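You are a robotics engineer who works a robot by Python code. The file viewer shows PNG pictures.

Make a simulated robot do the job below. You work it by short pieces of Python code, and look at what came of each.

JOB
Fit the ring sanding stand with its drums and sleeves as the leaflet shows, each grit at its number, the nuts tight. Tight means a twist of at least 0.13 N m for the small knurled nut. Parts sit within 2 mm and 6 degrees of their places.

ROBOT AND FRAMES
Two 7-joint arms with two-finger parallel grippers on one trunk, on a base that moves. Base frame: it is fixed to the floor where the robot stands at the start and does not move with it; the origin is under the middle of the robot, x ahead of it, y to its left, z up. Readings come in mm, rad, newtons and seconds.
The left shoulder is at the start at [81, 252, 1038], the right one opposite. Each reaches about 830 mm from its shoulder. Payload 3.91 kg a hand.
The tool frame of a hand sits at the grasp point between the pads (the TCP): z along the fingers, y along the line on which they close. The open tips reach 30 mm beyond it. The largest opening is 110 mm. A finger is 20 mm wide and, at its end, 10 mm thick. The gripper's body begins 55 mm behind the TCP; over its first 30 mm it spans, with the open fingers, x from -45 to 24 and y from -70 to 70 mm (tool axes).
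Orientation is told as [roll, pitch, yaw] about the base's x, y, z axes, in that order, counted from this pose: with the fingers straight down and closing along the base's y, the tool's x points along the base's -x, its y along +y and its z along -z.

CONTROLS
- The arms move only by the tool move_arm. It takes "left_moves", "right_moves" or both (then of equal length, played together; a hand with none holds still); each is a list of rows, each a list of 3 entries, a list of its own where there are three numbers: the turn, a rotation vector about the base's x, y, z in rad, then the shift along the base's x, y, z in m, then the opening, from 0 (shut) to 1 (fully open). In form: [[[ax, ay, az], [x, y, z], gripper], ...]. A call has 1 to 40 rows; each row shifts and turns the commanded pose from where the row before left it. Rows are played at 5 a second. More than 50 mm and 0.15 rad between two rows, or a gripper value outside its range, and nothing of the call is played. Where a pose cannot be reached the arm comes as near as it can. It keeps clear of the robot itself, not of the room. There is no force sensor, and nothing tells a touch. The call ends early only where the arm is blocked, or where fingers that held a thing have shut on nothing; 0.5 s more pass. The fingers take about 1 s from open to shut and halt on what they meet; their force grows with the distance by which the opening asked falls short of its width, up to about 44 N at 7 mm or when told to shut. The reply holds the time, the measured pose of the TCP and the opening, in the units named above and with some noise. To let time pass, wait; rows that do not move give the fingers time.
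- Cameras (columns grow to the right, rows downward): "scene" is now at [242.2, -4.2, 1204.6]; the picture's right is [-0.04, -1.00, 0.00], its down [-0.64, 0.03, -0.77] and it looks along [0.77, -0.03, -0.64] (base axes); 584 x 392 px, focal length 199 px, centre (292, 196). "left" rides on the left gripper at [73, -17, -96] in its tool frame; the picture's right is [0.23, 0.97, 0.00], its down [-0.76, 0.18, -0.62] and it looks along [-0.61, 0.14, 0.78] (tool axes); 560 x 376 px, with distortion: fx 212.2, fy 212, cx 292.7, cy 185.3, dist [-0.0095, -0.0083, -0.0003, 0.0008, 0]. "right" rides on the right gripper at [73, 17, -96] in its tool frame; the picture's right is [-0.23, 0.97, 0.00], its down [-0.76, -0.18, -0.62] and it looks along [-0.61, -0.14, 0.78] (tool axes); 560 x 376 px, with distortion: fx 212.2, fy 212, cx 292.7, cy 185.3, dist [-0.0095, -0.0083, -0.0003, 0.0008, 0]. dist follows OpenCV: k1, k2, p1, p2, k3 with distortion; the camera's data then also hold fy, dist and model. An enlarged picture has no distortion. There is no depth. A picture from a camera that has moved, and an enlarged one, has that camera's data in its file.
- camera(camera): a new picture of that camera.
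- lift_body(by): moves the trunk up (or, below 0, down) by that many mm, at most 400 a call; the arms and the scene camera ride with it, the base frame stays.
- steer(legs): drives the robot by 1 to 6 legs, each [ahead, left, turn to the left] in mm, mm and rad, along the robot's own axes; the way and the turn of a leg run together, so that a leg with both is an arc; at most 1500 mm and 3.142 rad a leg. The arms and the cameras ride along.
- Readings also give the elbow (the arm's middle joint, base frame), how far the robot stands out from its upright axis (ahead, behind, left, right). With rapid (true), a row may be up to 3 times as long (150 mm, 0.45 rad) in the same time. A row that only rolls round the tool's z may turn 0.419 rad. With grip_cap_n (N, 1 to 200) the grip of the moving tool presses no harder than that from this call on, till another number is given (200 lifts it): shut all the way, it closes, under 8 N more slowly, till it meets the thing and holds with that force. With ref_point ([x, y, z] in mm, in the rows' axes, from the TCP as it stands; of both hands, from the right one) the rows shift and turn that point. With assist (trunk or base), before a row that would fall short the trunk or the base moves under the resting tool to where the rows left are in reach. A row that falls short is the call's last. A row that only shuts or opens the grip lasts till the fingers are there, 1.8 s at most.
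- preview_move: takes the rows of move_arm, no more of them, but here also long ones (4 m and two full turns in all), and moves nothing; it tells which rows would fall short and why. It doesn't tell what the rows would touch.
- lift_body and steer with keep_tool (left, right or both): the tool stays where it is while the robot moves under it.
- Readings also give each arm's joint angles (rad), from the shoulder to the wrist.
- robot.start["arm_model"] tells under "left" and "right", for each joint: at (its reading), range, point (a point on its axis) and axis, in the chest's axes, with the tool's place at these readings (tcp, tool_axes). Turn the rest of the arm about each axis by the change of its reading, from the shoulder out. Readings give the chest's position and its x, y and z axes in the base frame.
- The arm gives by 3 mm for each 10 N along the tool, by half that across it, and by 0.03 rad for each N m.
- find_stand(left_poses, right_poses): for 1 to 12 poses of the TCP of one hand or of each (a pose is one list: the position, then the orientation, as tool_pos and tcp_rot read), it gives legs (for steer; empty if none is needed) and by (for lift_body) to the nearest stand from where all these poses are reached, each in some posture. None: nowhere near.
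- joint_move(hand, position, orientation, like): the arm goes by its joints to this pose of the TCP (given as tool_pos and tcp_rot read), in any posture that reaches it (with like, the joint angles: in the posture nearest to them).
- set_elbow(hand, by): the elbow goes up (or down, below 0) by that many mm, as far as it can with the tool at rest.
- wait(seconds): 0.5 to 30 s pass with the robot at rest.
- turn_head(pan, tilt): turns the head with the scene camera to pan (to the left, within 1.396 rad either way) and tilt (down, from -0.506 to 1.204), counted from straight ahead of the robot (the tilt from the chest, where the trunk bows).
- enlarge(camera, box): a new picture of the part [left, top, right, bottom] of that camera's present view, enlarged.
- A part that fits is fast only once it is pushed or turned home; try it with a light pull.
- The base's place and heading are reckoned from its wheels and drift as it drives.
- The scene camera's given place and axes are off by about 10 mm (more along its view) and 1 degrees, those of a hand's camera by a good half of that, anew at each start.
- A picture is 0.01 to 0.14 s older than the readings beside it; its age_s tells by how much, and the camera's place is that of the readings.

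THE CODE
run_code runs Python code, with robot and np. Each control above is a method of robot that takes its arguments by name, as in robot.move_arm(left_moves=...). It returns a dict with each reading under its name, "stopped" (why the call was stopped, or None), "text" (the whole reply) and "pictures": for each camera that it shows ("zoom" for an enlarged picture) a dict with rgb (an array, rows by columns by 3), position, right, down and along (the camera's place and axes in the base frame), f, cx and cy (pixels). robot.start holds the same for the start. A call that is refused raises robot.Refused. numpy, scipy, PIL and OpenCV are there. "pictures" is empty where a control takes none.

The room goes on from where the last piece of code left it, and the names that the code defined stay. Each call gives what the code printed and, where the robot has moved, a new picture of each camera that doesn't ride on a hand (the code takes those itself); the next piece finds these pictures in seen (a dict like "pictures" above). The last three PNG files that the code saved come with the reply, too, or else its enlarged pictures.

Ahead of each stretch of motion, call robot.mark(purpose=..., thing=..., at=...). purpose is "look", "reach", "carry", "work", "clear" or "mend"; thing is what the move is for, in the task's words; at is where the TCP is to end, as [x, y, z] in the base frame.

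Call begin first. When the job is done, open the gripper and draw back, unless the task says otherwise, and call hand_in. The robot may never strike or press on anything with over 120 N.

Request:
begin()

```text
The code runs in /workdir/runs/start0.
t: 0.0
left_tool_pos: [400.0, 162.2, 948.7]
left_tcp_rot: [0.0, 0.001, -0.001]
left_gripper_width: 110.1
left_joint angles: [1.979, 0.667, -1.018, 2.194, 1.719, -2.011, 1.52]
left_elbow: [357.8, 438.2, 1003.6]
right_tool_pos: [406.1, -144.4, 934.6]
right_tcp_rot: [0.001, 0.0, 0.001]
right_gripper_width: 109.9
right_joint angles: [1.946, 0.606, -1.035, 2.164, 1.656, -2.011, 1.531]
right_elbow: [366.2, -420.0, 992.6]
trunk travel left (down, up): [-299.0, 216.0]
robot x, y, heading: [0.2, 0.9, 0.002]
stands out: [459.0, 316.0, 513.0, 495.0]
chest position: [64.2, -0.7, 1049.1]
chest axes: [[0.8321, 0.0, -0.5546], [0.0, 1.0, 0.0], [0.5546, 0.0, 0.8321]]
head pan, tilt: [-0.044, 0.693]
at 0 s; pictures: scene
```

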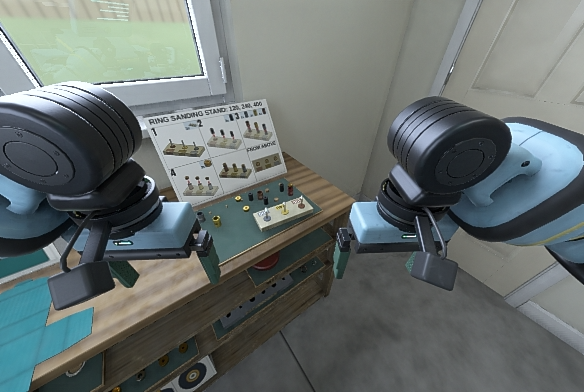

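```python
from PIL import Image
import json
print({k:v for k,v in robot.start.items() if k not in('pictures',)})
def save(p,n):
    Image.fromarray(p['rgb']).save(n)
r=robot.enlarge(camera='scene',box=[140,90,300,210]); 
print(r['text'])
p=r['pictures']['zoom']; print({k:v for k,v in p.items() if k!='rgb'},p['rgb'].shape)
save(p,'a.png')
r=robot.enlarge(camera='scene',box=[190,165,330,265]); save(r['pictures']['zoom'],'b.png')
```

```text
{'stopped': None, 'text': 't: 0.0\nleft_tool_pos: [400.0, 162.2, 948.7]\nleft_tcp_rot: [0.0, 0.001, -0.001]\nleft_gripper_width: 110.1\nleft_joint angles: [1.979, 0.667, -1.018, 2.194, 1.719, -2.011, 1.52]\nleft_elbow: [357.8, 438.2, 1003.6]\nright_tool_pos: [406.1, -144.4, 934.6]\nright_tcp_rot: [0.001, 0.0, 0.001]\nright_gripper_width: 109.9\nright_joint angles: [1.946, 0.606, -1.035, 2.164, 1.656, -2.011, 1.531]\nright_elbow: [366.2, -420.0, 992.6]\ntrunk travel left (down, up): [-299.0, 216.0]\nrobot x, y, heading: [0.2, 0.9, 0.002]\nstands out: [459.0, 316.0, 513.0, 495.0]\nchest position: [64.2, -0.7, 1049.1]\nchest axes: [[0.8321, 0.0, -0.5546], [0.0, 1.0, 0.0], [0.5546, 0.0, 0.8321]]\nhead pan, tilt: [-0.044, 0.693]', 't': 0.0, 'left_tool_pos': [400.0, 162.2, 948.7], 'left_tcp_rot': [0.0, 0.001, -0.001], 'left_gripper_width': 110.1, 'left_joint angles': [1.979, 0.667, -1.018, 2.194, 1.719, -2.011, 1.52], 'left_elbow': [357.8, 438.2, 1003.6], 'right_tool_pos': [406.1, -144.4, 934.6], 'right_tcp_rot': [0.001, 0.0, 0.001], 'right_gripper_width': 109.9, 'right_joint angles': [1.946, 0.606, -1.035, 2.164, 1.656, -2.011, 1.531], 'right_elbow': [366.2, -420.0, 992.6], 'trunk travel left (down, up)': [-299.0, 216.0], 'robot x, y, heading': [0.2, 0.9, 0.002], 'stands out': [459.0, 316.0, 513.0, 495.0], 'chest position': [64.2, -0.7, 1049.1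], 'chest axes': [[0.8321, 0.0, -0.5546], [0.0, 1.0, 0.0], [0.5546, 0.0, 0.8321]], 'head pan, tilt': [-0.044, 0.693], 'arm_model': {'left': {'at': [1.97955, 0.66654, -1.01788, 2.1937, 1.71845, -2.0101, 1.52088], 'range': [[-1.15192, 2.96706], [-0.40143, 2.56563], [-2.56563, 2.56563], [0.03491, 2.51327], [-2.86234, 2.86234], [-2.00713, 2.00713], [-3.00197, 3.00197]], 'point': [[20.0, 182.0, 0.0], [20.0, 252.0, 0.0], [92.0, 313.7, 31.2], [268.3, 437.7, 124.7], [271.1, 352.2, 181.7], [229.7, 163.3, 260.8], [260.2, 163.3, 215.1]], 'axis': [[0.0, -1.0, 0.0], [-0.3975, 0.0, 0.9176], [-0.7212, -0.6182, -0.3124], [0.6362, -0.4127, -0.6519], [0.1982, 0.9039, -0.379], [-0.8311, -0.05, -0.5539], [-0.5545, 0.0, 0.8322]], 'slides': [False, False, False, False, False, False, False], 'tcp': [335.1, 163.3, 102.7], 'tool_axes': [[-0.8322, 0.0, -0.5545], [0.0, 1.0, 0.0], [0.5545, 0.0, -0.8322]]}, 'right': {'at': [1.94622, 0.60598, -1.03515, 2.16456, 1.65632, -2.0101, 1.53083], 'range': [[-1.15192, 2.96706], [-0.40143, 2.56563], [-2.56563, 2.56563], [0.03491, 2.51327], [-2.86234, 2.86234], [-2.00713, 2.00713], [-3.00197, 3.00197]], 'point': [[20.0, -182.0, 0.0], [20.0, -252.0, 0.0], [96.3, -308.9, 30.1], [282.5, -420.4, 119.9], [285.9, -333.8, 175.1], [243.1, -144.8, 253.2], [273.6, -144.8, 207.5]], 'axis': [[0.0, -1.0, 0.0], [0.3666, 0.0, -0.9304], [0.7647, -0.5696, 0.3013], [-0.5857, -0.4195, 0.6935], [-0.2051, 0.9045, 0.3739], [0.8313, -0.0406, 0.5544], [0.5548, -0.0004, -0.832]], 'slides': [False, False, False, False, False, False, False], 'tcp': [348.5, -144.9, 95.2], 'tool_axes': [[-0.832, 0.0006, -0.5548], [0.0008, 1.0, 0.0], [0.5548, -0.0004, -0.832]]}}}
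3.27 times; it has an f, cx and cy of its own
{'position': array([ 242.2,   -4.2, 1204.6]), 'right': array([-0.0429, -0.9991,  0.    ]), 'down': array([-0.6386,  0.0274, -0.7691]), 'along': array([ 0.7684, -0.033 , -0.6392]), 'f': 648.8, 'cx': 527.2, 'cy': 346.3, 'age_s': 0.014} (392, 584, 3)
at 0 s; pictures: a.png, b.png
```

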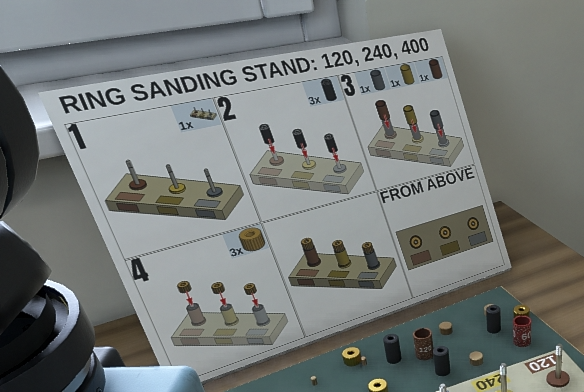

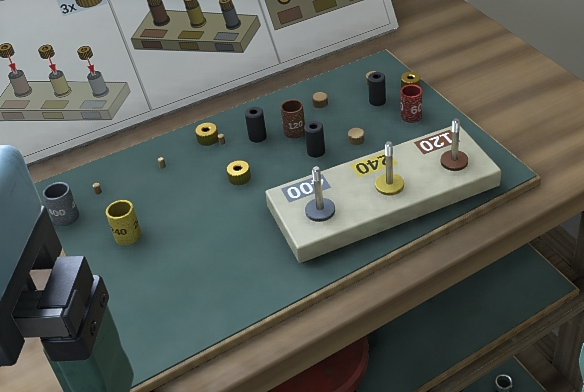

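```python
def zoom(cam,box,n=None):
    r=robot.enlarge(camera=cam,box=box); p=r['pictures']['zoom']
    if n: save(p,n)
    return p
def up(p,n,s=2):
    im=Image.fromarray(p['rgb']); im.resize((im.width*s,im.height*s),Image.LANCZOS).save(n)
z1=zoom('scene',[195,100,285,160]); up(z1,'a.png')
z2=zoom('scene',[165,145,260,208]); up(z2,'b.png')
z3=zoom('scene',[230,172,326,236]); up(z3,'c.png')
```

```text
at 0 s; pictures: a.png, b.png, c.png
```

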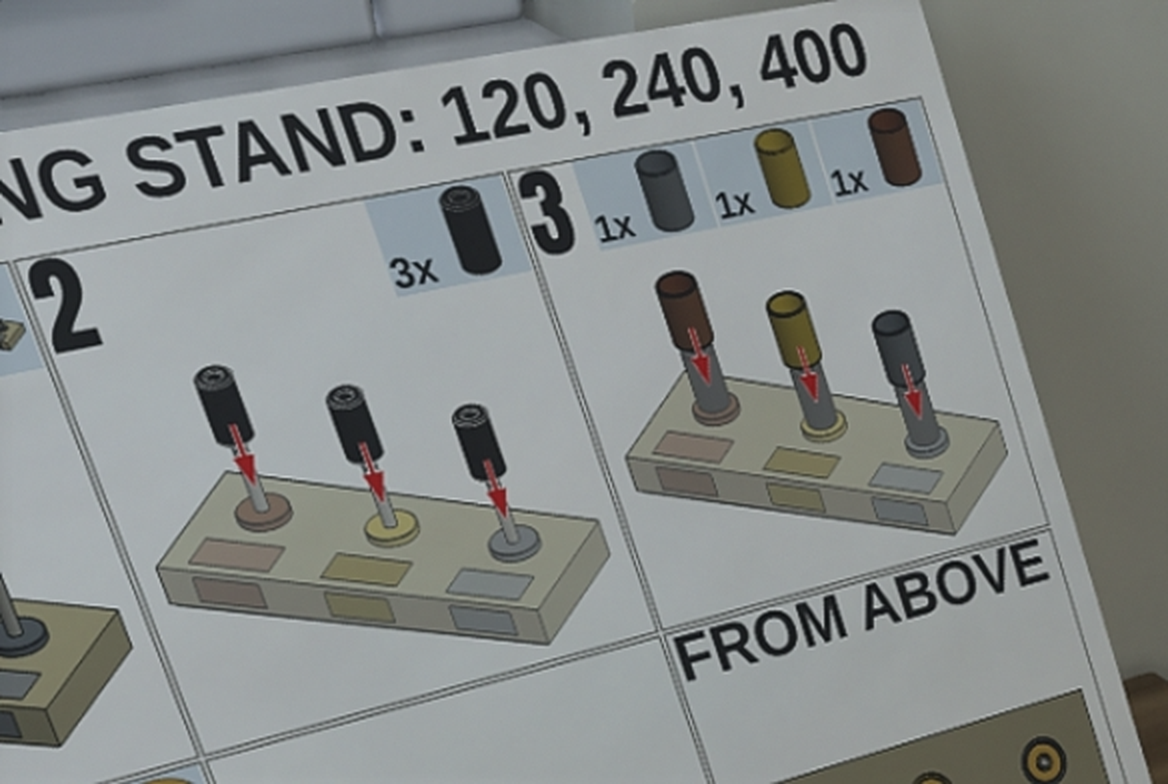

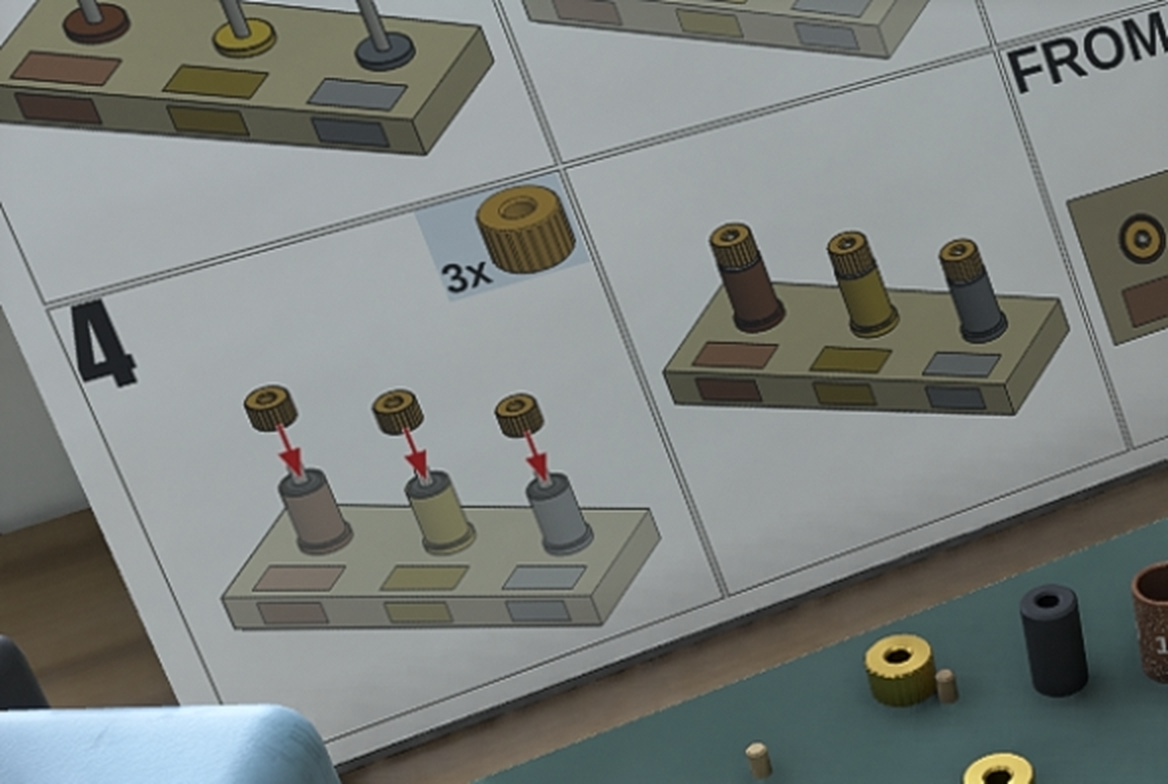

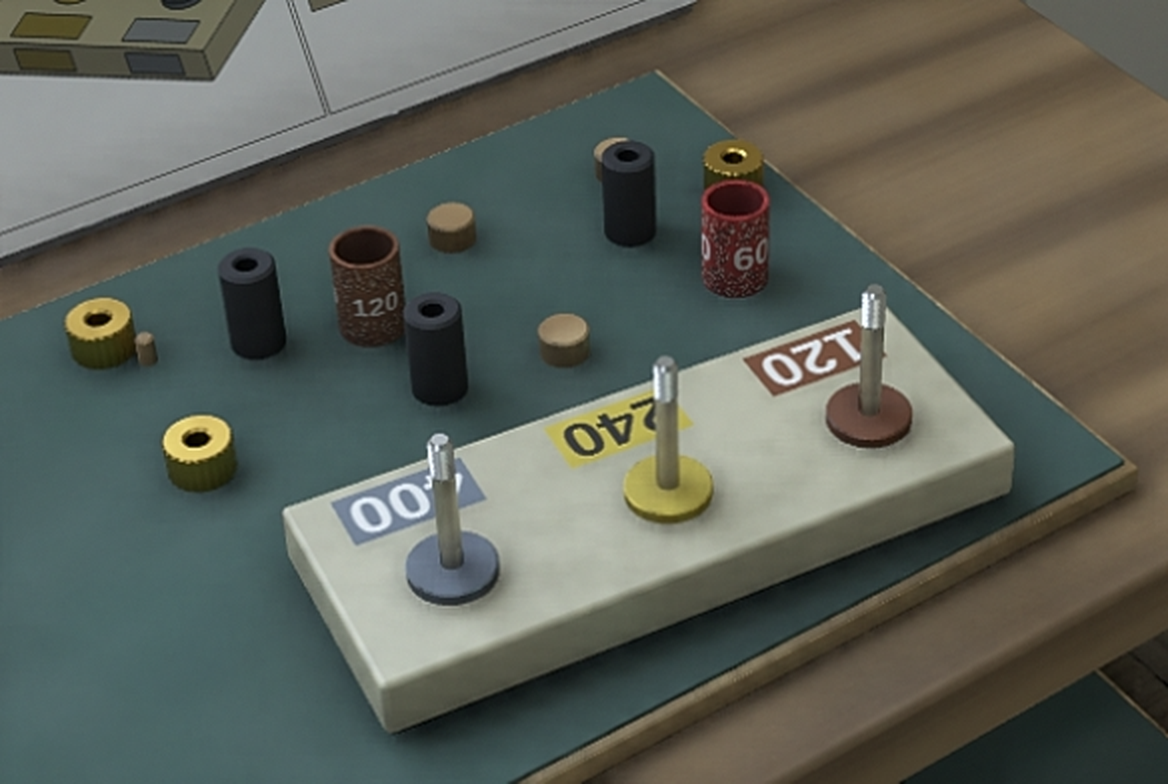

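```python
def cam(c,n=None):
    r=robot.camera(camera=c); p=r['pictures'][c]
    if n: up(p,n)
    return p
L0=cam('left','a.png'); R0=cam('right','b.png'); S0=cam('scene','c.png')
for p in (L0,R0,S0): print({k:v for k,v in p.items() if k!='rgb'})
```

```text
{'position': array([ 326.8,  147.2, 1042.8]), 'right': array([-0.2267,  0.9739, -0.0018]), 'down': array([0.7607, 0.1782, 0.6241]), 'along': array([ 0.6082,  0.1401, -0.7814]), 'f': 212.2, 'cx': 292.7, 'cy': 185.3, 'fy': 212.0, 'dist': array([-0.0095, -0.0083, -0.0003,  0.0008,  0.    ]), 'model': 'radial', 'age_s': 0.024}
{'position': array([ 334.6, -128.4, 1030.4]), 'right': array([2.267e-01, 9.740e-01, 8.000e-04]), 'down': array([ 0.7613, -0.1777,  0.6235]), 'along': array([ 0.6075, -0.1408, -0.7818]), 'f': 212.2, 'cx': 292.7, 'cy': 185.3, 'fy': 212.0, 'dist': array([-0.0095, -0.0083, -0.0003,  0.0008,  0.    ]), 'model': 'radial', 'age_s': 0.017}
{'position': array([ 242.2,   -4.2, 1204.6]), 'right': array([-0.0429, -0.9991,  0.    ]), 'down': array([-0.6386,  0.0274, -0.7691]), 'along': array([ 0.7684, -0.033 , -0.6392]), 'f': 198.6, 'cx': 292.0, 'cy': 196.0, 'age_s': 0.014}
at 0 s; pictures: a.png, b.png, c.png
```

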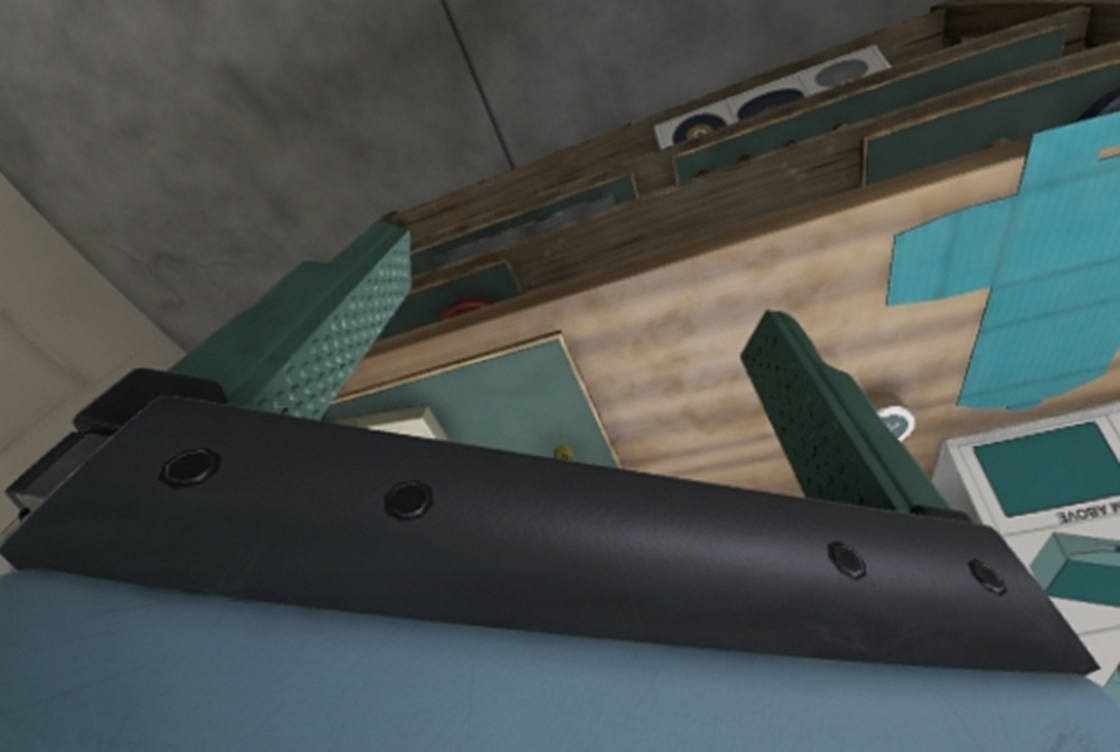

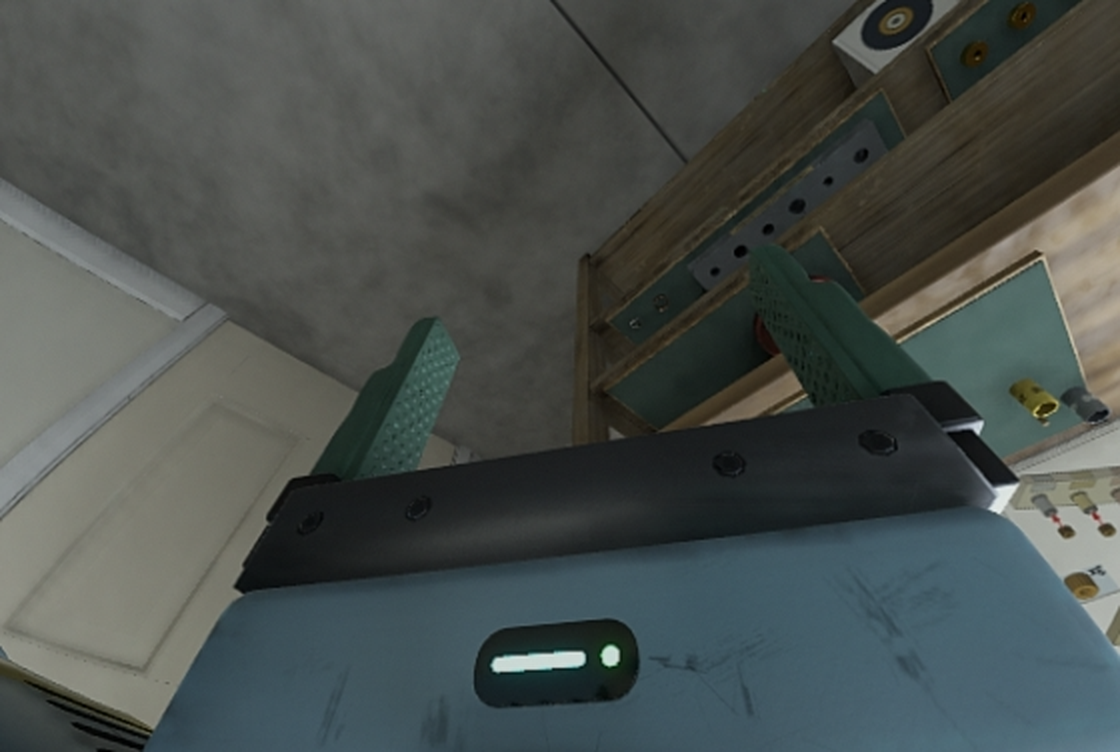

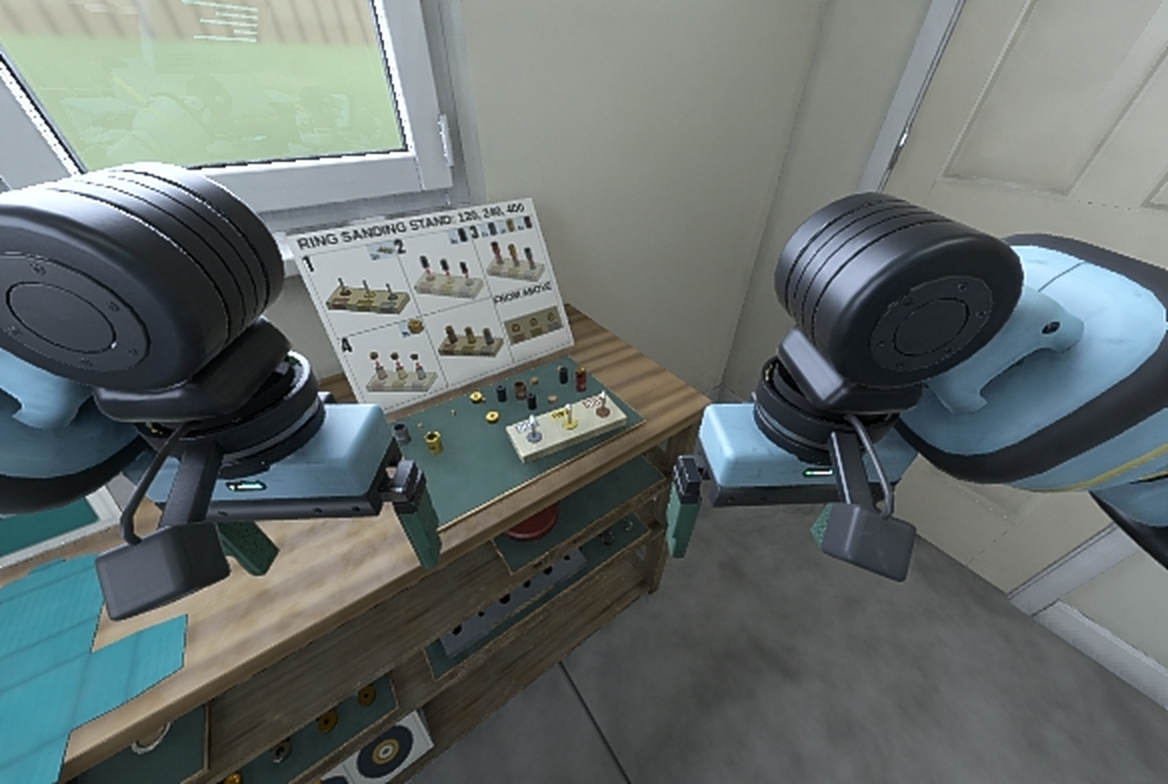

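```python
import cv2
from scipy.spatial.transform import Rotation as Rot
def ray(p,u,v):
    if 'dist' in p:
        K=np.array([[p['f'],0,p['cx']],[0,p.get('fy',p['f']),p['cy']],[0,0,1]])
        x,y=cv2.undistortPoints(np.array([[[u,v]]],float),K,np.array(p['dist']))[0,0]
    else:
        x=(u-p['cx'])/p['f']; y=(v-p['cy'])/p.get('fy',p['f'])
    d=p['along']+x*p['right']+y*p['down']
    return np.array(p['position'],float),d/np.linalg.norm(d)
def tri(*rays):
    A=np.zeros((3,3));b=np.zeros(3)
    for o,d in rays:
        M=np.eye(3)-np.outer(d,d);A+=M;b+=M@o
    X=np.linalg.solve(A,b)
    return X,[round(float(np.linalg.norm(np.cross(X-o,d))),2) for o,d in rays]
def onz(p,u,v,z):
    o,d=ray(p,u,v); return o+d*(z-o[2])/d[2]
def proj(p,X):
    d=np.array(X,float)-p['position']; z=d@p['along']
    x=(d@p['right'])/z;y=(d@p['down'])/z
    if 'dist' in p:
        k1,k2,p1,p2,k3=p['dist']; r2=x*x+y*y; k=1+k1*r2+k2*r2*r2
        x,y=x*k+2*p1*x*y+p2*(r2+2*x*x), y*k+p1*(r2+2*y*y)+2*p2*x*y
    return np.stack([p['cx']+p['f']*x,p['cy']+p.get('fy',p['f'])*y],-1)
np.set_printoptions(precision=3,suppress=True)
zs=zoom('scene',[170,204,266,268]); up(zs,'a.png')
zr=zoom('right',[430,120,560,220]); up(zr,'b.png')
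zl=zoom('left',[200,155,320,240]); up(zl,'c.png')
```

```text
at 0 s; pictures: a.png, b.png, c.png
```

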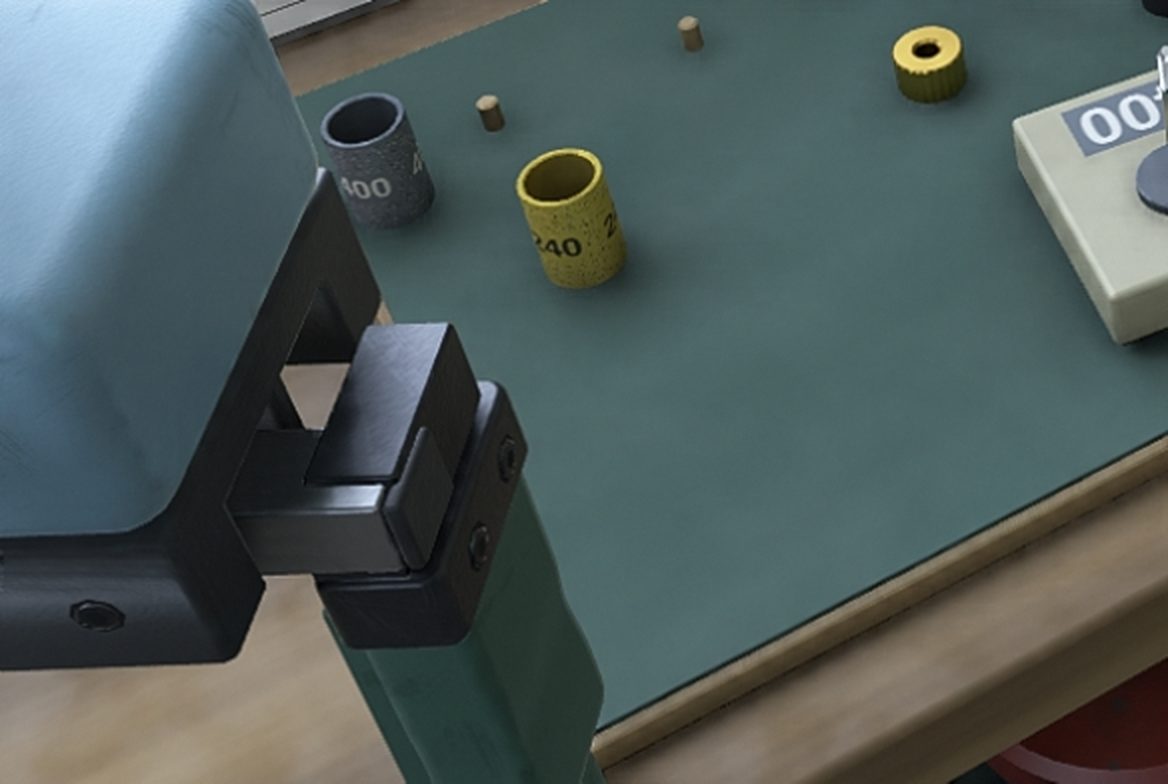

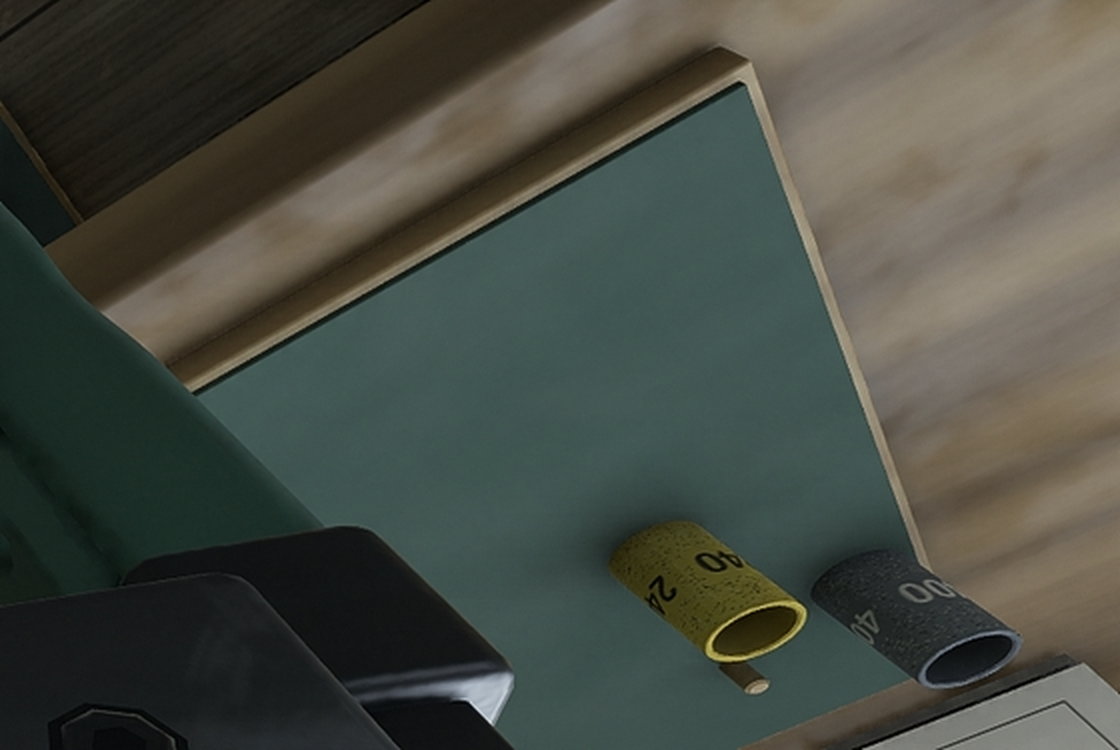

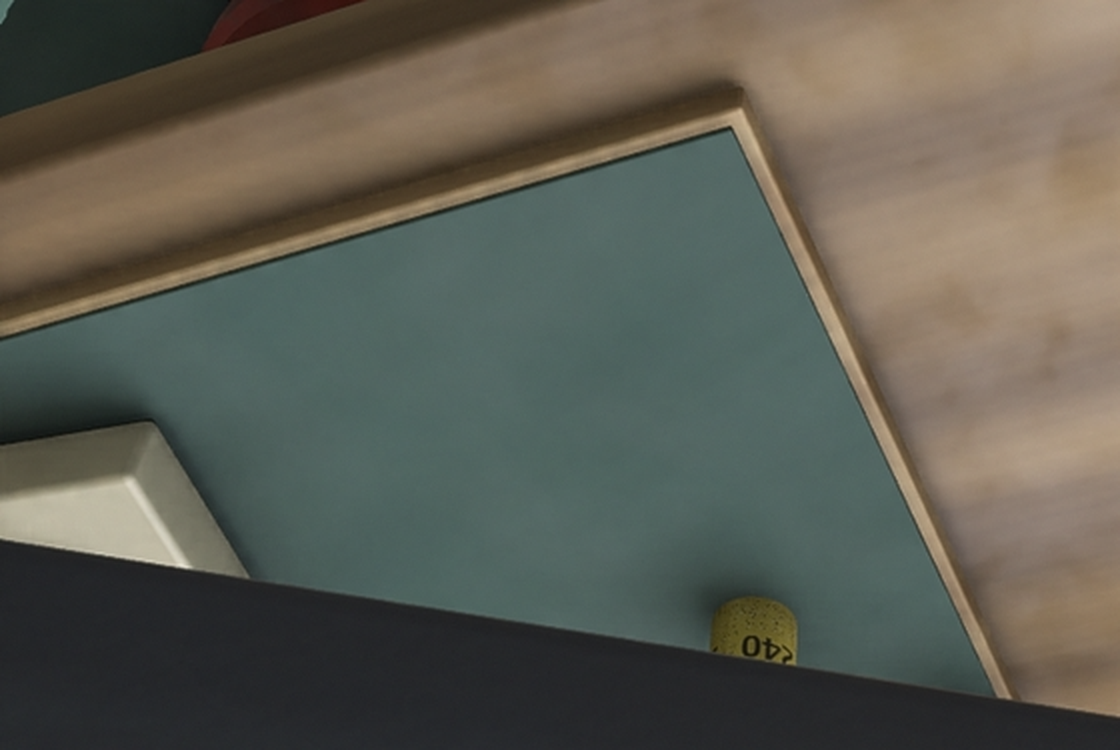

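```python
def r2(p,u,v): return ray(p,u/2,v/2)
print('mat corner',tri(r2(zr,741,84),r2(zl,731,129)))
print('yellow top',tri(r2(zr,756,631),r2(zs,560,177)))
print('grey top',tri(r2(zr,969,659),r2(zs,363,120)))
print('peg top',tri(r2(zr,757,686),r2(zs,487,102)))
print('stand corner top',tri(r2(zl,130,477),r2(zs,1114,302)))
print('stand corner bot',tri(r2(zl,152,422),r2(zs,1122,343)))
```

```text
mat corner (array([534.377, 171.055, 740.448]), [0.57, 0.57])
yellow top (array([672.71 , 208.278, 766.938]), [0.34, 0.34])
grey top (array([696.485, 264.428, 765.822]), [0.41, 0.41])
peg top (array([723.885, 245.839, 744.815]), [0.5, 0.5])
stand corner top (array([619.193,  66.125, 775.491]), [1.03, 1.03])
stand corner bot (array([620.327,  65.775, 758.949]), [0.61, 0.61])
at 0 s; pictures: none, as the robot has not moved
```

```python
Z=736
def o2(p,u,v,z): return onz(p,u/2,v/2,z)
for n,u,v,h in [('drumA',247,265,31),('drumB',434,309,31),('drumC',628,155,31),('s120',365,246,30),('s60',735,199,30),('nutA',99,317,13),('nutB',198,438,13),('nutC',733,157,13),
   ('f400',452,564,21),('f240',668,486,21),('f120',869,412,21),('t400',440,440,62),('t240',665,363,62),('t120',873,291,62),
   ('plug1',451,215,8),('plug2',564,328,8),('plug3',615,150,8),('peg1',146,338,10),
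   ('st1',285,511,18),('st2',384,686,18),('st3',1013,443,18),('st4',886,305,18),('st2b',392,733,0),('matFR',657,72,0),('matNR',1122,462,0)]:
    print(n,o2(z3,u,v,Z+h))
for u,v in [(710,402),(440,553),(0,765),(570,303),(573,345),(360,420)]:
    print(u,v,o2(S0,u,v,Z-10))
print('floor',o2(S0,655,592,0),o2(S0,720,395,0),o2(S0,1168,700,0),o2(S0,330,784,0))
```

```text
drumA [787.815 118.411 767.   ]
drumB [765.786  63.527 767.   ]
drumC [836.345   8.807 767.   ]
s120 [796.422  85.423 766.   ]
s60 [814.257 -22.977 766.   ]
nutA [787.877 163.736 749.   ]
nutB [734.748 127.974 749.   ]
nutC [858.292 -23.875 749.   ]
f400 [675.986  54.509 757.   ]
f240 [702.095  -1.071 757.   ]
f120 [728.683 -56.499 757.   ]
t400 [678.504  54.311 798.   ]
t240 [704.742  -1.284 798.   ]
t120 [731.127 -56.504 798.   ]
plug1 [838.578  64.487 744.   ]
plug2 [782.981  28.478 744.   ]
plug3 [870.456  13.658 744.   ]
peg1 [781.365 149.632 746.   ]
st1 [700.098  99.869 754.   ]
st2 [638.383  69.301 754.   ]
st3 [717.848 -94.946 754.   ]
st4 [777.522 -65.42  754.   ]
st2b [638.735  69.099 736.   ]
matFR [925.669  -0.286 736.   ]
matNR [ 727.821 -128.098  736.   ]
710 402 [ 779.048 -258.008  726.   ]
440 553 [506.479 167.078 726.   ]
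0 765 [323.681 509.645 726.   ]
570 303 [1178.143   -8.223  726.   ]
573 345 [980.06  -11.685 726.   ]
360 420 [758.181 363.246 726.   ]
floor [ 757.599 -236.32     0.   ] [1640.801 -704.318    0.   ] [  447.067 -1447.794     0.   ] [384.862 541.09    0.   ]
at 0 s; pictures: none, as the robot has not moved
```

```python
from scipy.optimize import least_squares
AM=robot.start['arm_model']
R0t=np.diag([-1.,1,-1])
def Rtool(rpy): return Rot.from_euler('xyz',rpy).as_matrix()@R0t
def fk(h,q):
    m=AM[h]; R=np.eye(3); t=np.zeros(3); pts=[]
    for i in range(7):
        a=np.array(m['axis'][i]);a/=np.linalg.norm(a);p=np.array(m['point'][i])
        pts.append(R@p+t)
        Ri=Rot.from_rotvec(a*(q[i]-m['at'][i])).as_matrix()
        t=R@(p-Ri@p)+t; R=R@Ri
    return R@np.array(m['tcp'])+t, R@np.array(m['tool_axes']).T, pts
C0=np.array(robot.start['chest position']); CA=np.array(robot.start['chest axes']).T
p,R,_=fk('right',robot.start['right_joint angles']); print(CA@p+C0, CA@R)
def ik(h,P,Rw,q0,C=C0,A=CA):
    lo,hi=np.array(AM[h]['range']).T
    def f(q):
        p,R,_=fk(h,q)
        return np.r_[(A@p+C-P),200*Rot.from_matrix(A@R@Rw.T).as_rotvec(),0.3*(q-q0)]
    s=least_squares(f,np.clip(q0,lo+1e-3,hi-1e-3),bounds=(lo,hi))
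    return s.x,np.linalg.norm(s.fun[:6]),A@fk(h,s.x)[2][3]+C
th=0.535; n=np.array([np.cos(th),np.sin(th)]); l=np.array([-n[1],n[0]])
W={'drumA':(788,118,780),'drumC':(836,9,780),'nutA':(788,164,768),'nutC':(858,-24,768),'p400':(677,54,860),'p120':(730,-56,860),'p120l':(730,-56,815),'s240':(673,208,780),'s400':(696,264,780)}
for u0,v0 in [(170,-240),(140,-240)]:
    print(u0,v0)
    for k,w in W.items():
        P=np.array([n@w[:2]-u0,l@w[:2]-v0,w[2]])
        q,e,el=ik('right',P,Rtool([0,0,0]),np.array(AM['right']['at']))
        print(k,P.round(),q,round(e,1),el.round())
print(robot.find_stand(right_poses=[[*w,0,0,th] for w in W.values()])['text'])
for d in (850,950,1000,1050):
    w=n*d+l*-400
    print(d,robot.find_stand(right_poses=[[w[0],w[1],900,0,0,th]])['text'])
```

```text
[ 407.149 -145.794  935.013] [[-1.     0.002  0.   ]
 [ 0.001  1.    -0.001]
 [-0.    -0.001 -1.   ]]
170 -240
drumA [568. -60. 780.] [ 1.861  0.278 -1.33   1.401  1.261 -1.671  1.073] 0.0 [ 396. -316.  949.]
drumC [ 554. -178.  780.] [ 1.799  0.593 -1.263  1.628  1.279 -1.684  0.972] 0.0 [ 357. -415.  944.]
nutA [592. -21. 768.] [ 1.883  0.126 -1.363  1.172  1.252 -1.618  1.01 ] 0.0 [ 404. -266.  953.]
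nutC [ 556. -218.  768.] [ 1.771  0.677 -1.254  1.63   1.275 -1.652  0.893] 0.0 [ 341. -439.  942.]
p400 [440. -59. 860.] [ 1.874  0.377 -1.219  1.954  1.407 -1.891  1.503] 0.0 [ 391. -349.  958.]
p120 [ 429. -180.  860.] [ 1.8    0.744 -1.113  2.157  1.46  -1.886  1.335] 0.0 [ 332. -458.  958.]
p120l [ 429. -180.  815.] [ 1.73   0.762 -1.182  2.152  1.355 -1.804  1.304] 0.0 [ 322. -462.  940.]
s240 [515.  76. 780.] [ 1.875 -0.039 -1.392  1.284  1.244 -1.666  1.283] 0.0 [ 400. -210.  950.]
s400 [563. 112. 780.] [ 1.937 -0.246 -1.404  0.841  1.264 -1.589  1.067] 0.0 [ 390. -143.  974.]
140 -240
drumA [598. -60. 780.] [ 1.89   0.223 -1.337  1.24   1.266 -1.643  0.974] 0.0 [ 402. -298.  957.]
drumC [ 584. -178.  780.] [ 1.831  0.537 -1.274  1.483  1.28  -1.665  0.889] 0.0 [ 368. -398.  950.]
nutA [622. -21. 768.] [ 1.913  0.055 -1.368  0.974  1.263 -1.585  0.892] 0.0 [ 406. -242.  963.]
nutC [ 586. -218.  768.] [ 1.805  0.616 -1.266  1.485  1.276 -1.636  0.815] 0.0 [ 354. -422.  947.]
p400 [470. -59. 860.] [ 1.894  0.364 -1.224  1.844  1.391 -1.873  1.409] 0.0 [ 393. -345.  964.]
p120 [ 459. -180.  860.] [ 1.823  0.715 -1.127  2.044  1.438 -1.876  1.253] 0.0 [ 339. -450.  961.]
p120l [ 459. -180.  815.] [ 1.755  0.73  -1.189  2.04   1.347 -1.794  1.227] 0.0 [ 330. -454.  944.]
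s240 [545.  76. 780.] [ 1.901 -0.08  -1.391  1.131  1.253 -1.637  1.177] 0.0 [ 401. -197.  959.]
s400 [593. 112. 780.] [ 1.974 -0.36  -1.401  0.54   1.281 -1.541  0.89 ] 0.0 [ 378. -108.  988.]
legs: [[150.0, 75.0, 0.0], [0.0, 0.0, 0.524]]
by: -100.0
850 legs: [[225.0, 0.0, 0.0], [0.0, 0.0, 1.047]]
by: 0.0
950 legs: [[300.0, -75.0, 0.0], [0.0, 0.0, 1.571]]
by: 0.0
1000 legs: [[300.0, -75.0, 0.0], [0.0, 0.0, 1.571]]
by: 0.0
1050 legs: [[300.0, -75.0, 0.0], [0.0, 0.0, 1.571]]
by: 0.0
at 0 s; pictures: scene
```

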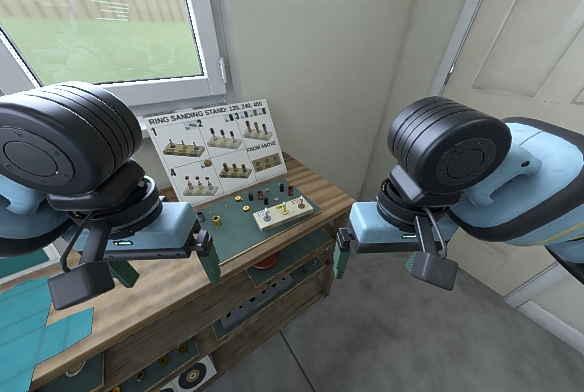

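```python
robot.mark(purpose='reach',thing='drums',at=[685,-20,935])
r=robot.steer(legs=[[227,-160,0.525]]); print(r['text'])
```

```text
t: 2.4
left_tool_pos: [525.9, 243.9, 948.7]
left_tcp_rot: [-0.001, 0.0, 0.531]
left_gripper_width: 110.1
left_joint angles: [1.979, 0.667, -1.018, 2.194, 1.719, -2.011, 1.52]
left_elbow: [349.0, 458.3, 1004.6]
right_tool_pos: [686.5, -16.9, 934.1]
right_tcp_rot: [0.001, 0.0, 0.53]
right_gripper_width: 109.9
right_joint angles: [1.946, 0.606, -1.035, 2.164, 1.656, -2.011, 1.531]
right_elbow: [791.8, -277.5, 993.8]
trunk travel left (down, up): [-299.0, 216.0]
robot x, y, heading: [262.7, -97.3, 0.532]
stands out: [460.0, 316.0, 513.0, 496.0]
chest position: [317.5, -66.1, 1049.4]
chest axes: [[0.7179, 0.4205, -0.5548], [-0.5053, 0.8629, 0.0002], [0.4788, 0.2802, 0.832]]
head pan, tilt: [-0.044, 0.693]
at 2 s; pictures: scene
```

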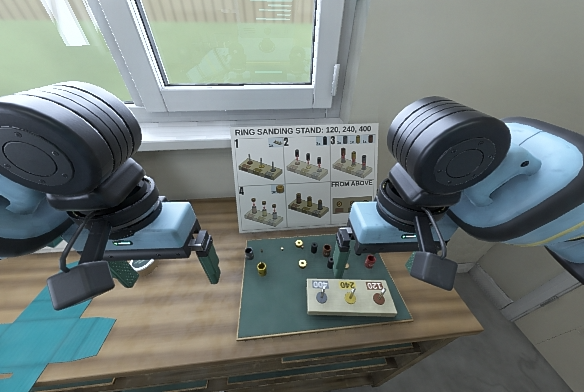

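```python
st=r
L1=cam('left','a.png'); R1=cam('right','b.png'); S1=cam('scene','c.png')
rr=robot.camera(camera='right'); print(rr.keys(), rr['text'])
for p in (L1,R1,S1): print({k:v for k,v in p.items() if k!='rgb'})
for i in range(4):
    p=cam('right'); print(p['position'],p['along']*1000,p['right']*1000)
```

```text
dict_keys(['stopped', 'text', 'taken', 'pictures']) taken
{'position': array([ 469.8,  194.2, 1043.5]), 'right': array([-0.688,  0.726, -0.001]), 'down': array([0.568, 0.539, 0.622]), 'along': array([ 0.452,  0.427, -0.783]), 'f': 212.2, 'cx': 292.7, 'cy': 185.3, 'fy': 212.0, 'dist': array([-0.009, -0.008, -0.   ,  0.001,  0.   ]), 'model': 'radial', 'age_s': 0.024}
{'position': array([ 615.8,  -40.1, 1030. ]), 'right': array([-0.295,  0.956, -0.001]), 'down': array([0.747, 0.231, 0.624]), 'along': array([ 0.596,  0.183, -0.782]), 'f': 212.2, 'cx': 292.7, 'cy': 185.3, 'fy': 212.0, 'dist': array([-0.009, -0.008, -0.   ,  0.001,  0.   ]), 'model': 'radial', 'age_s': 0.016}
{'position': array([ 473.4,   20.2, 1204.6]), 'right': array([ 0.468, -0.884, -0.   ]), 'down': array([-0.565, -0.299, -0.769]), 'along': array([ 0.679,  0.36 , -0.639]), 'f': 198.6, 'cx': 292.0, 'cy': 196.0, 'age_s': 0.013}
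[ 615.8  -40.1 1030. ] [ 596.2  183.  -781.7] [-294.8  955.6   -1. ]
[ 615.8  -40.1 1030. ] [ 596.2  183.  -781.7] [-294.8  955.6   -1. ]
[ 615.8  -40.1 1030. ] [ 596.2  183.  -781.7] [-294.8  955.6   -1. ]
[ 615.8  -40.1 1030. ] [ 596.2  183.  -781.7] [-294.8  955.6   -1. ]
at 2 s; pictures: a.png, b.png, c.png
```

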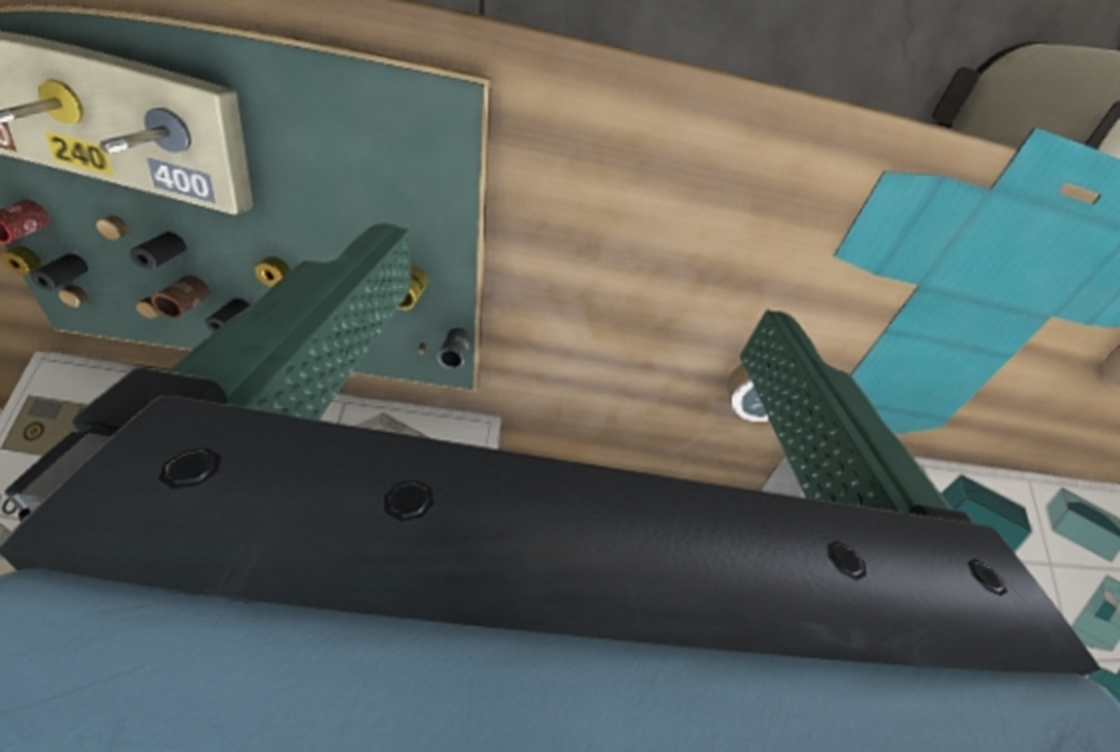

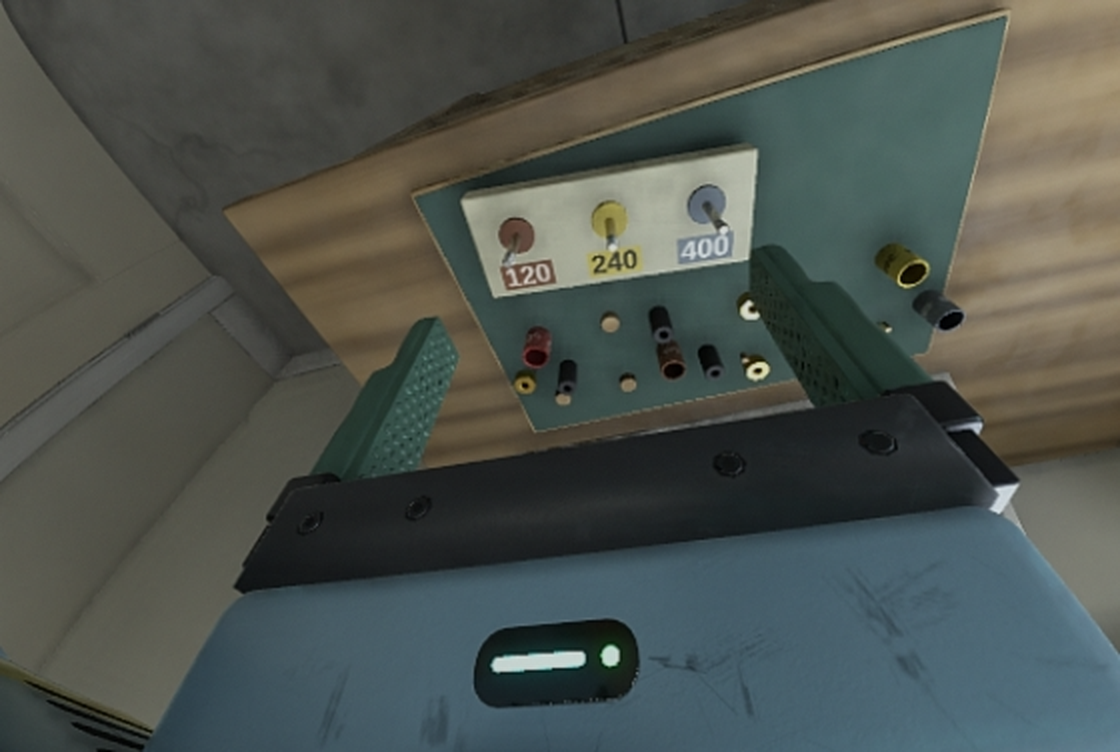

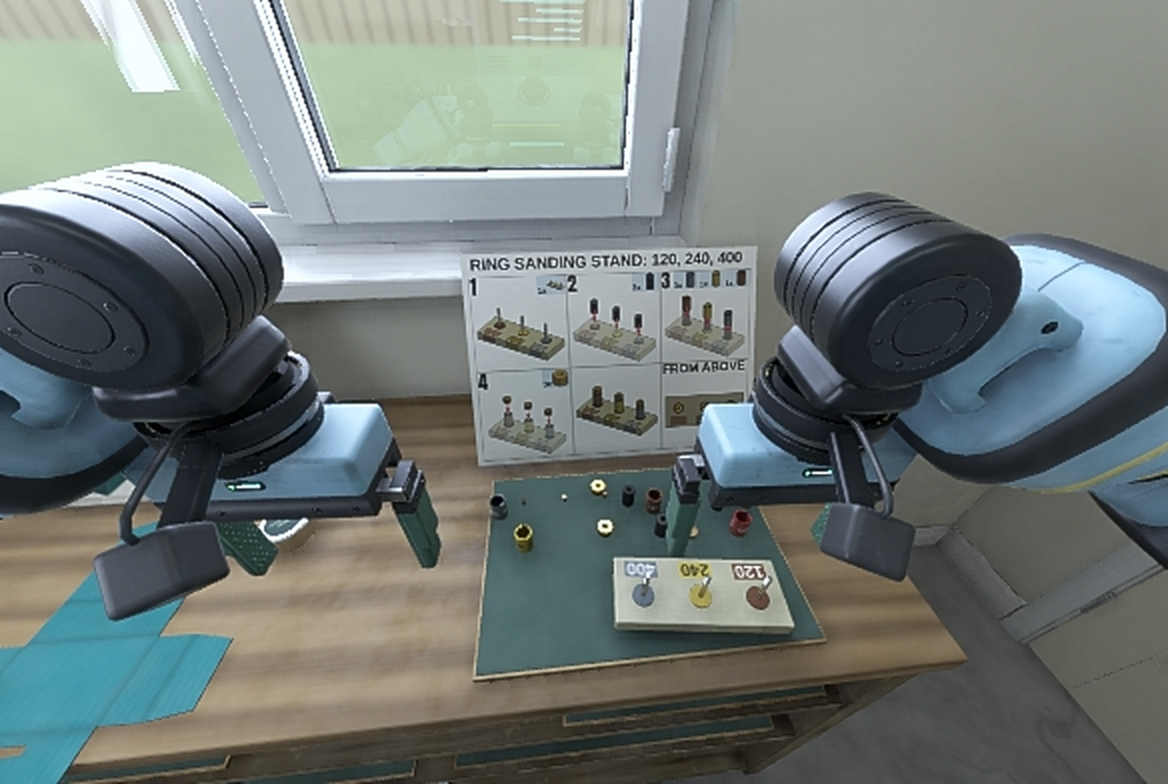

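```python
for i in range(4):
    r=robot.wait(seconds=0.5)
    p=cam('right'); s=cam('scene'); print(r['t'],r['right_tool_pos'],r['right_tcp_rot'],r['right_joint angles'],r['robot x, y, heading'],r['chest position'],'\n    ',p['position'],p['along']*1000,p['right']*1000,s['position'],s['along']*1000)
print(robot.preview_move(right_moves=[[[0,0,0],[0.01,0,0],1]]))
```

```text
2.9 [686.6, -16.9, 934.3] [0.001, 0.0, 0.53] [1.946, 0.606, -1.035, 2.164, 1.656, -2.011, 1.531] [263.1, -97.4, 0.532] [317.5, -66.1, 1049.4] 
     [ 615.9  -40.1 1030.2] [ 596.4  183.1 -781.6] [-295.   955.5   -1.2] [ 473.4   20.2 1204.6] [ 679.6  360.  -639.2]
3.4 [686.6, -16.9, 934.3] [0.001, 0.0, 0.53] [1.946, 0.606, -1.035, 2.164, 1.656, -2.011, 1.531] [263.1, -97.4, 0.532] [317.5, -66.1, 1049.4] 
     [ 615.9  -40.1 1030.2] [ 596.3  183.1 -781.6] [-294.9  955.5   -1.1] [ 473.4   20.3 1204.6] [ 679.6  360.  -639.2]
3.9 [686.6, -16.8, 934.3] [0.001, 0.0, 0.53] [1.946, 0.606, -1.035, 2.164, 1.656, -2.011, 1.531] [263.1, -97.4, 0.532] [317.5, -66.1, 1049.4] 
     [ 615.9  -40.1 1030.2] [ 596.3  183.1 -781.6] [-295.   955.5   -1.2] [ 473.4   20.3 1204.6] [ 679.6  360.  -639.2]
4.4 [686.6, -16.8, 934.3] [0.001, 0.0, 0.53] [1.946, 0.606, -1.035, 2.164, 1.656, -2.011, 1.531] [263.1, -97.4, 0.532] [317.5, -66.1, 1049.4] 
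     [ 615.9  -40.1 1030.2] [ 596.3  183.1 -781.6] [-295.   955.5   -1.1] [ 473.4   20.3 1204.6] [ 679.6  360.  -639.2]
{'stopped': None, 'text': 'every row is in reach', 'every row is in reach': '', 'pictures': {}}
at 4 s; pictures: scene
```

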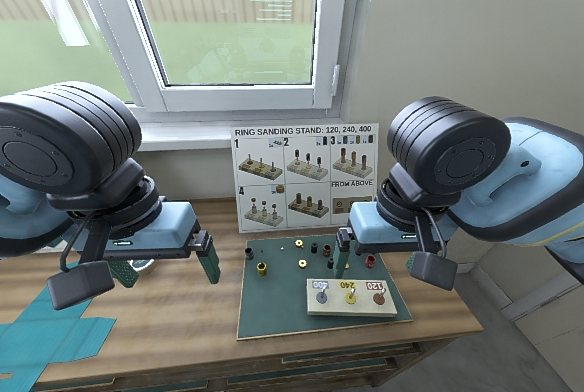

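```python
st=r
za=zoom('right',[225,60,385,167]); up(za,'a.png')
zb=zoom('right',[248,130,398,230]); up(zb,'b.png')
zc=zoom('left',[0,20,130,107]); up(zc,'c.png')
for p in (za,zb,zc): print(p['f'],p['cx'],p['cy'])
```

```text
737.8 237.2 438.8
790.4 166.6 207.4
704.3 1107.2 631.2
at 4 s; pictures: a.png, b.png, c.png
```

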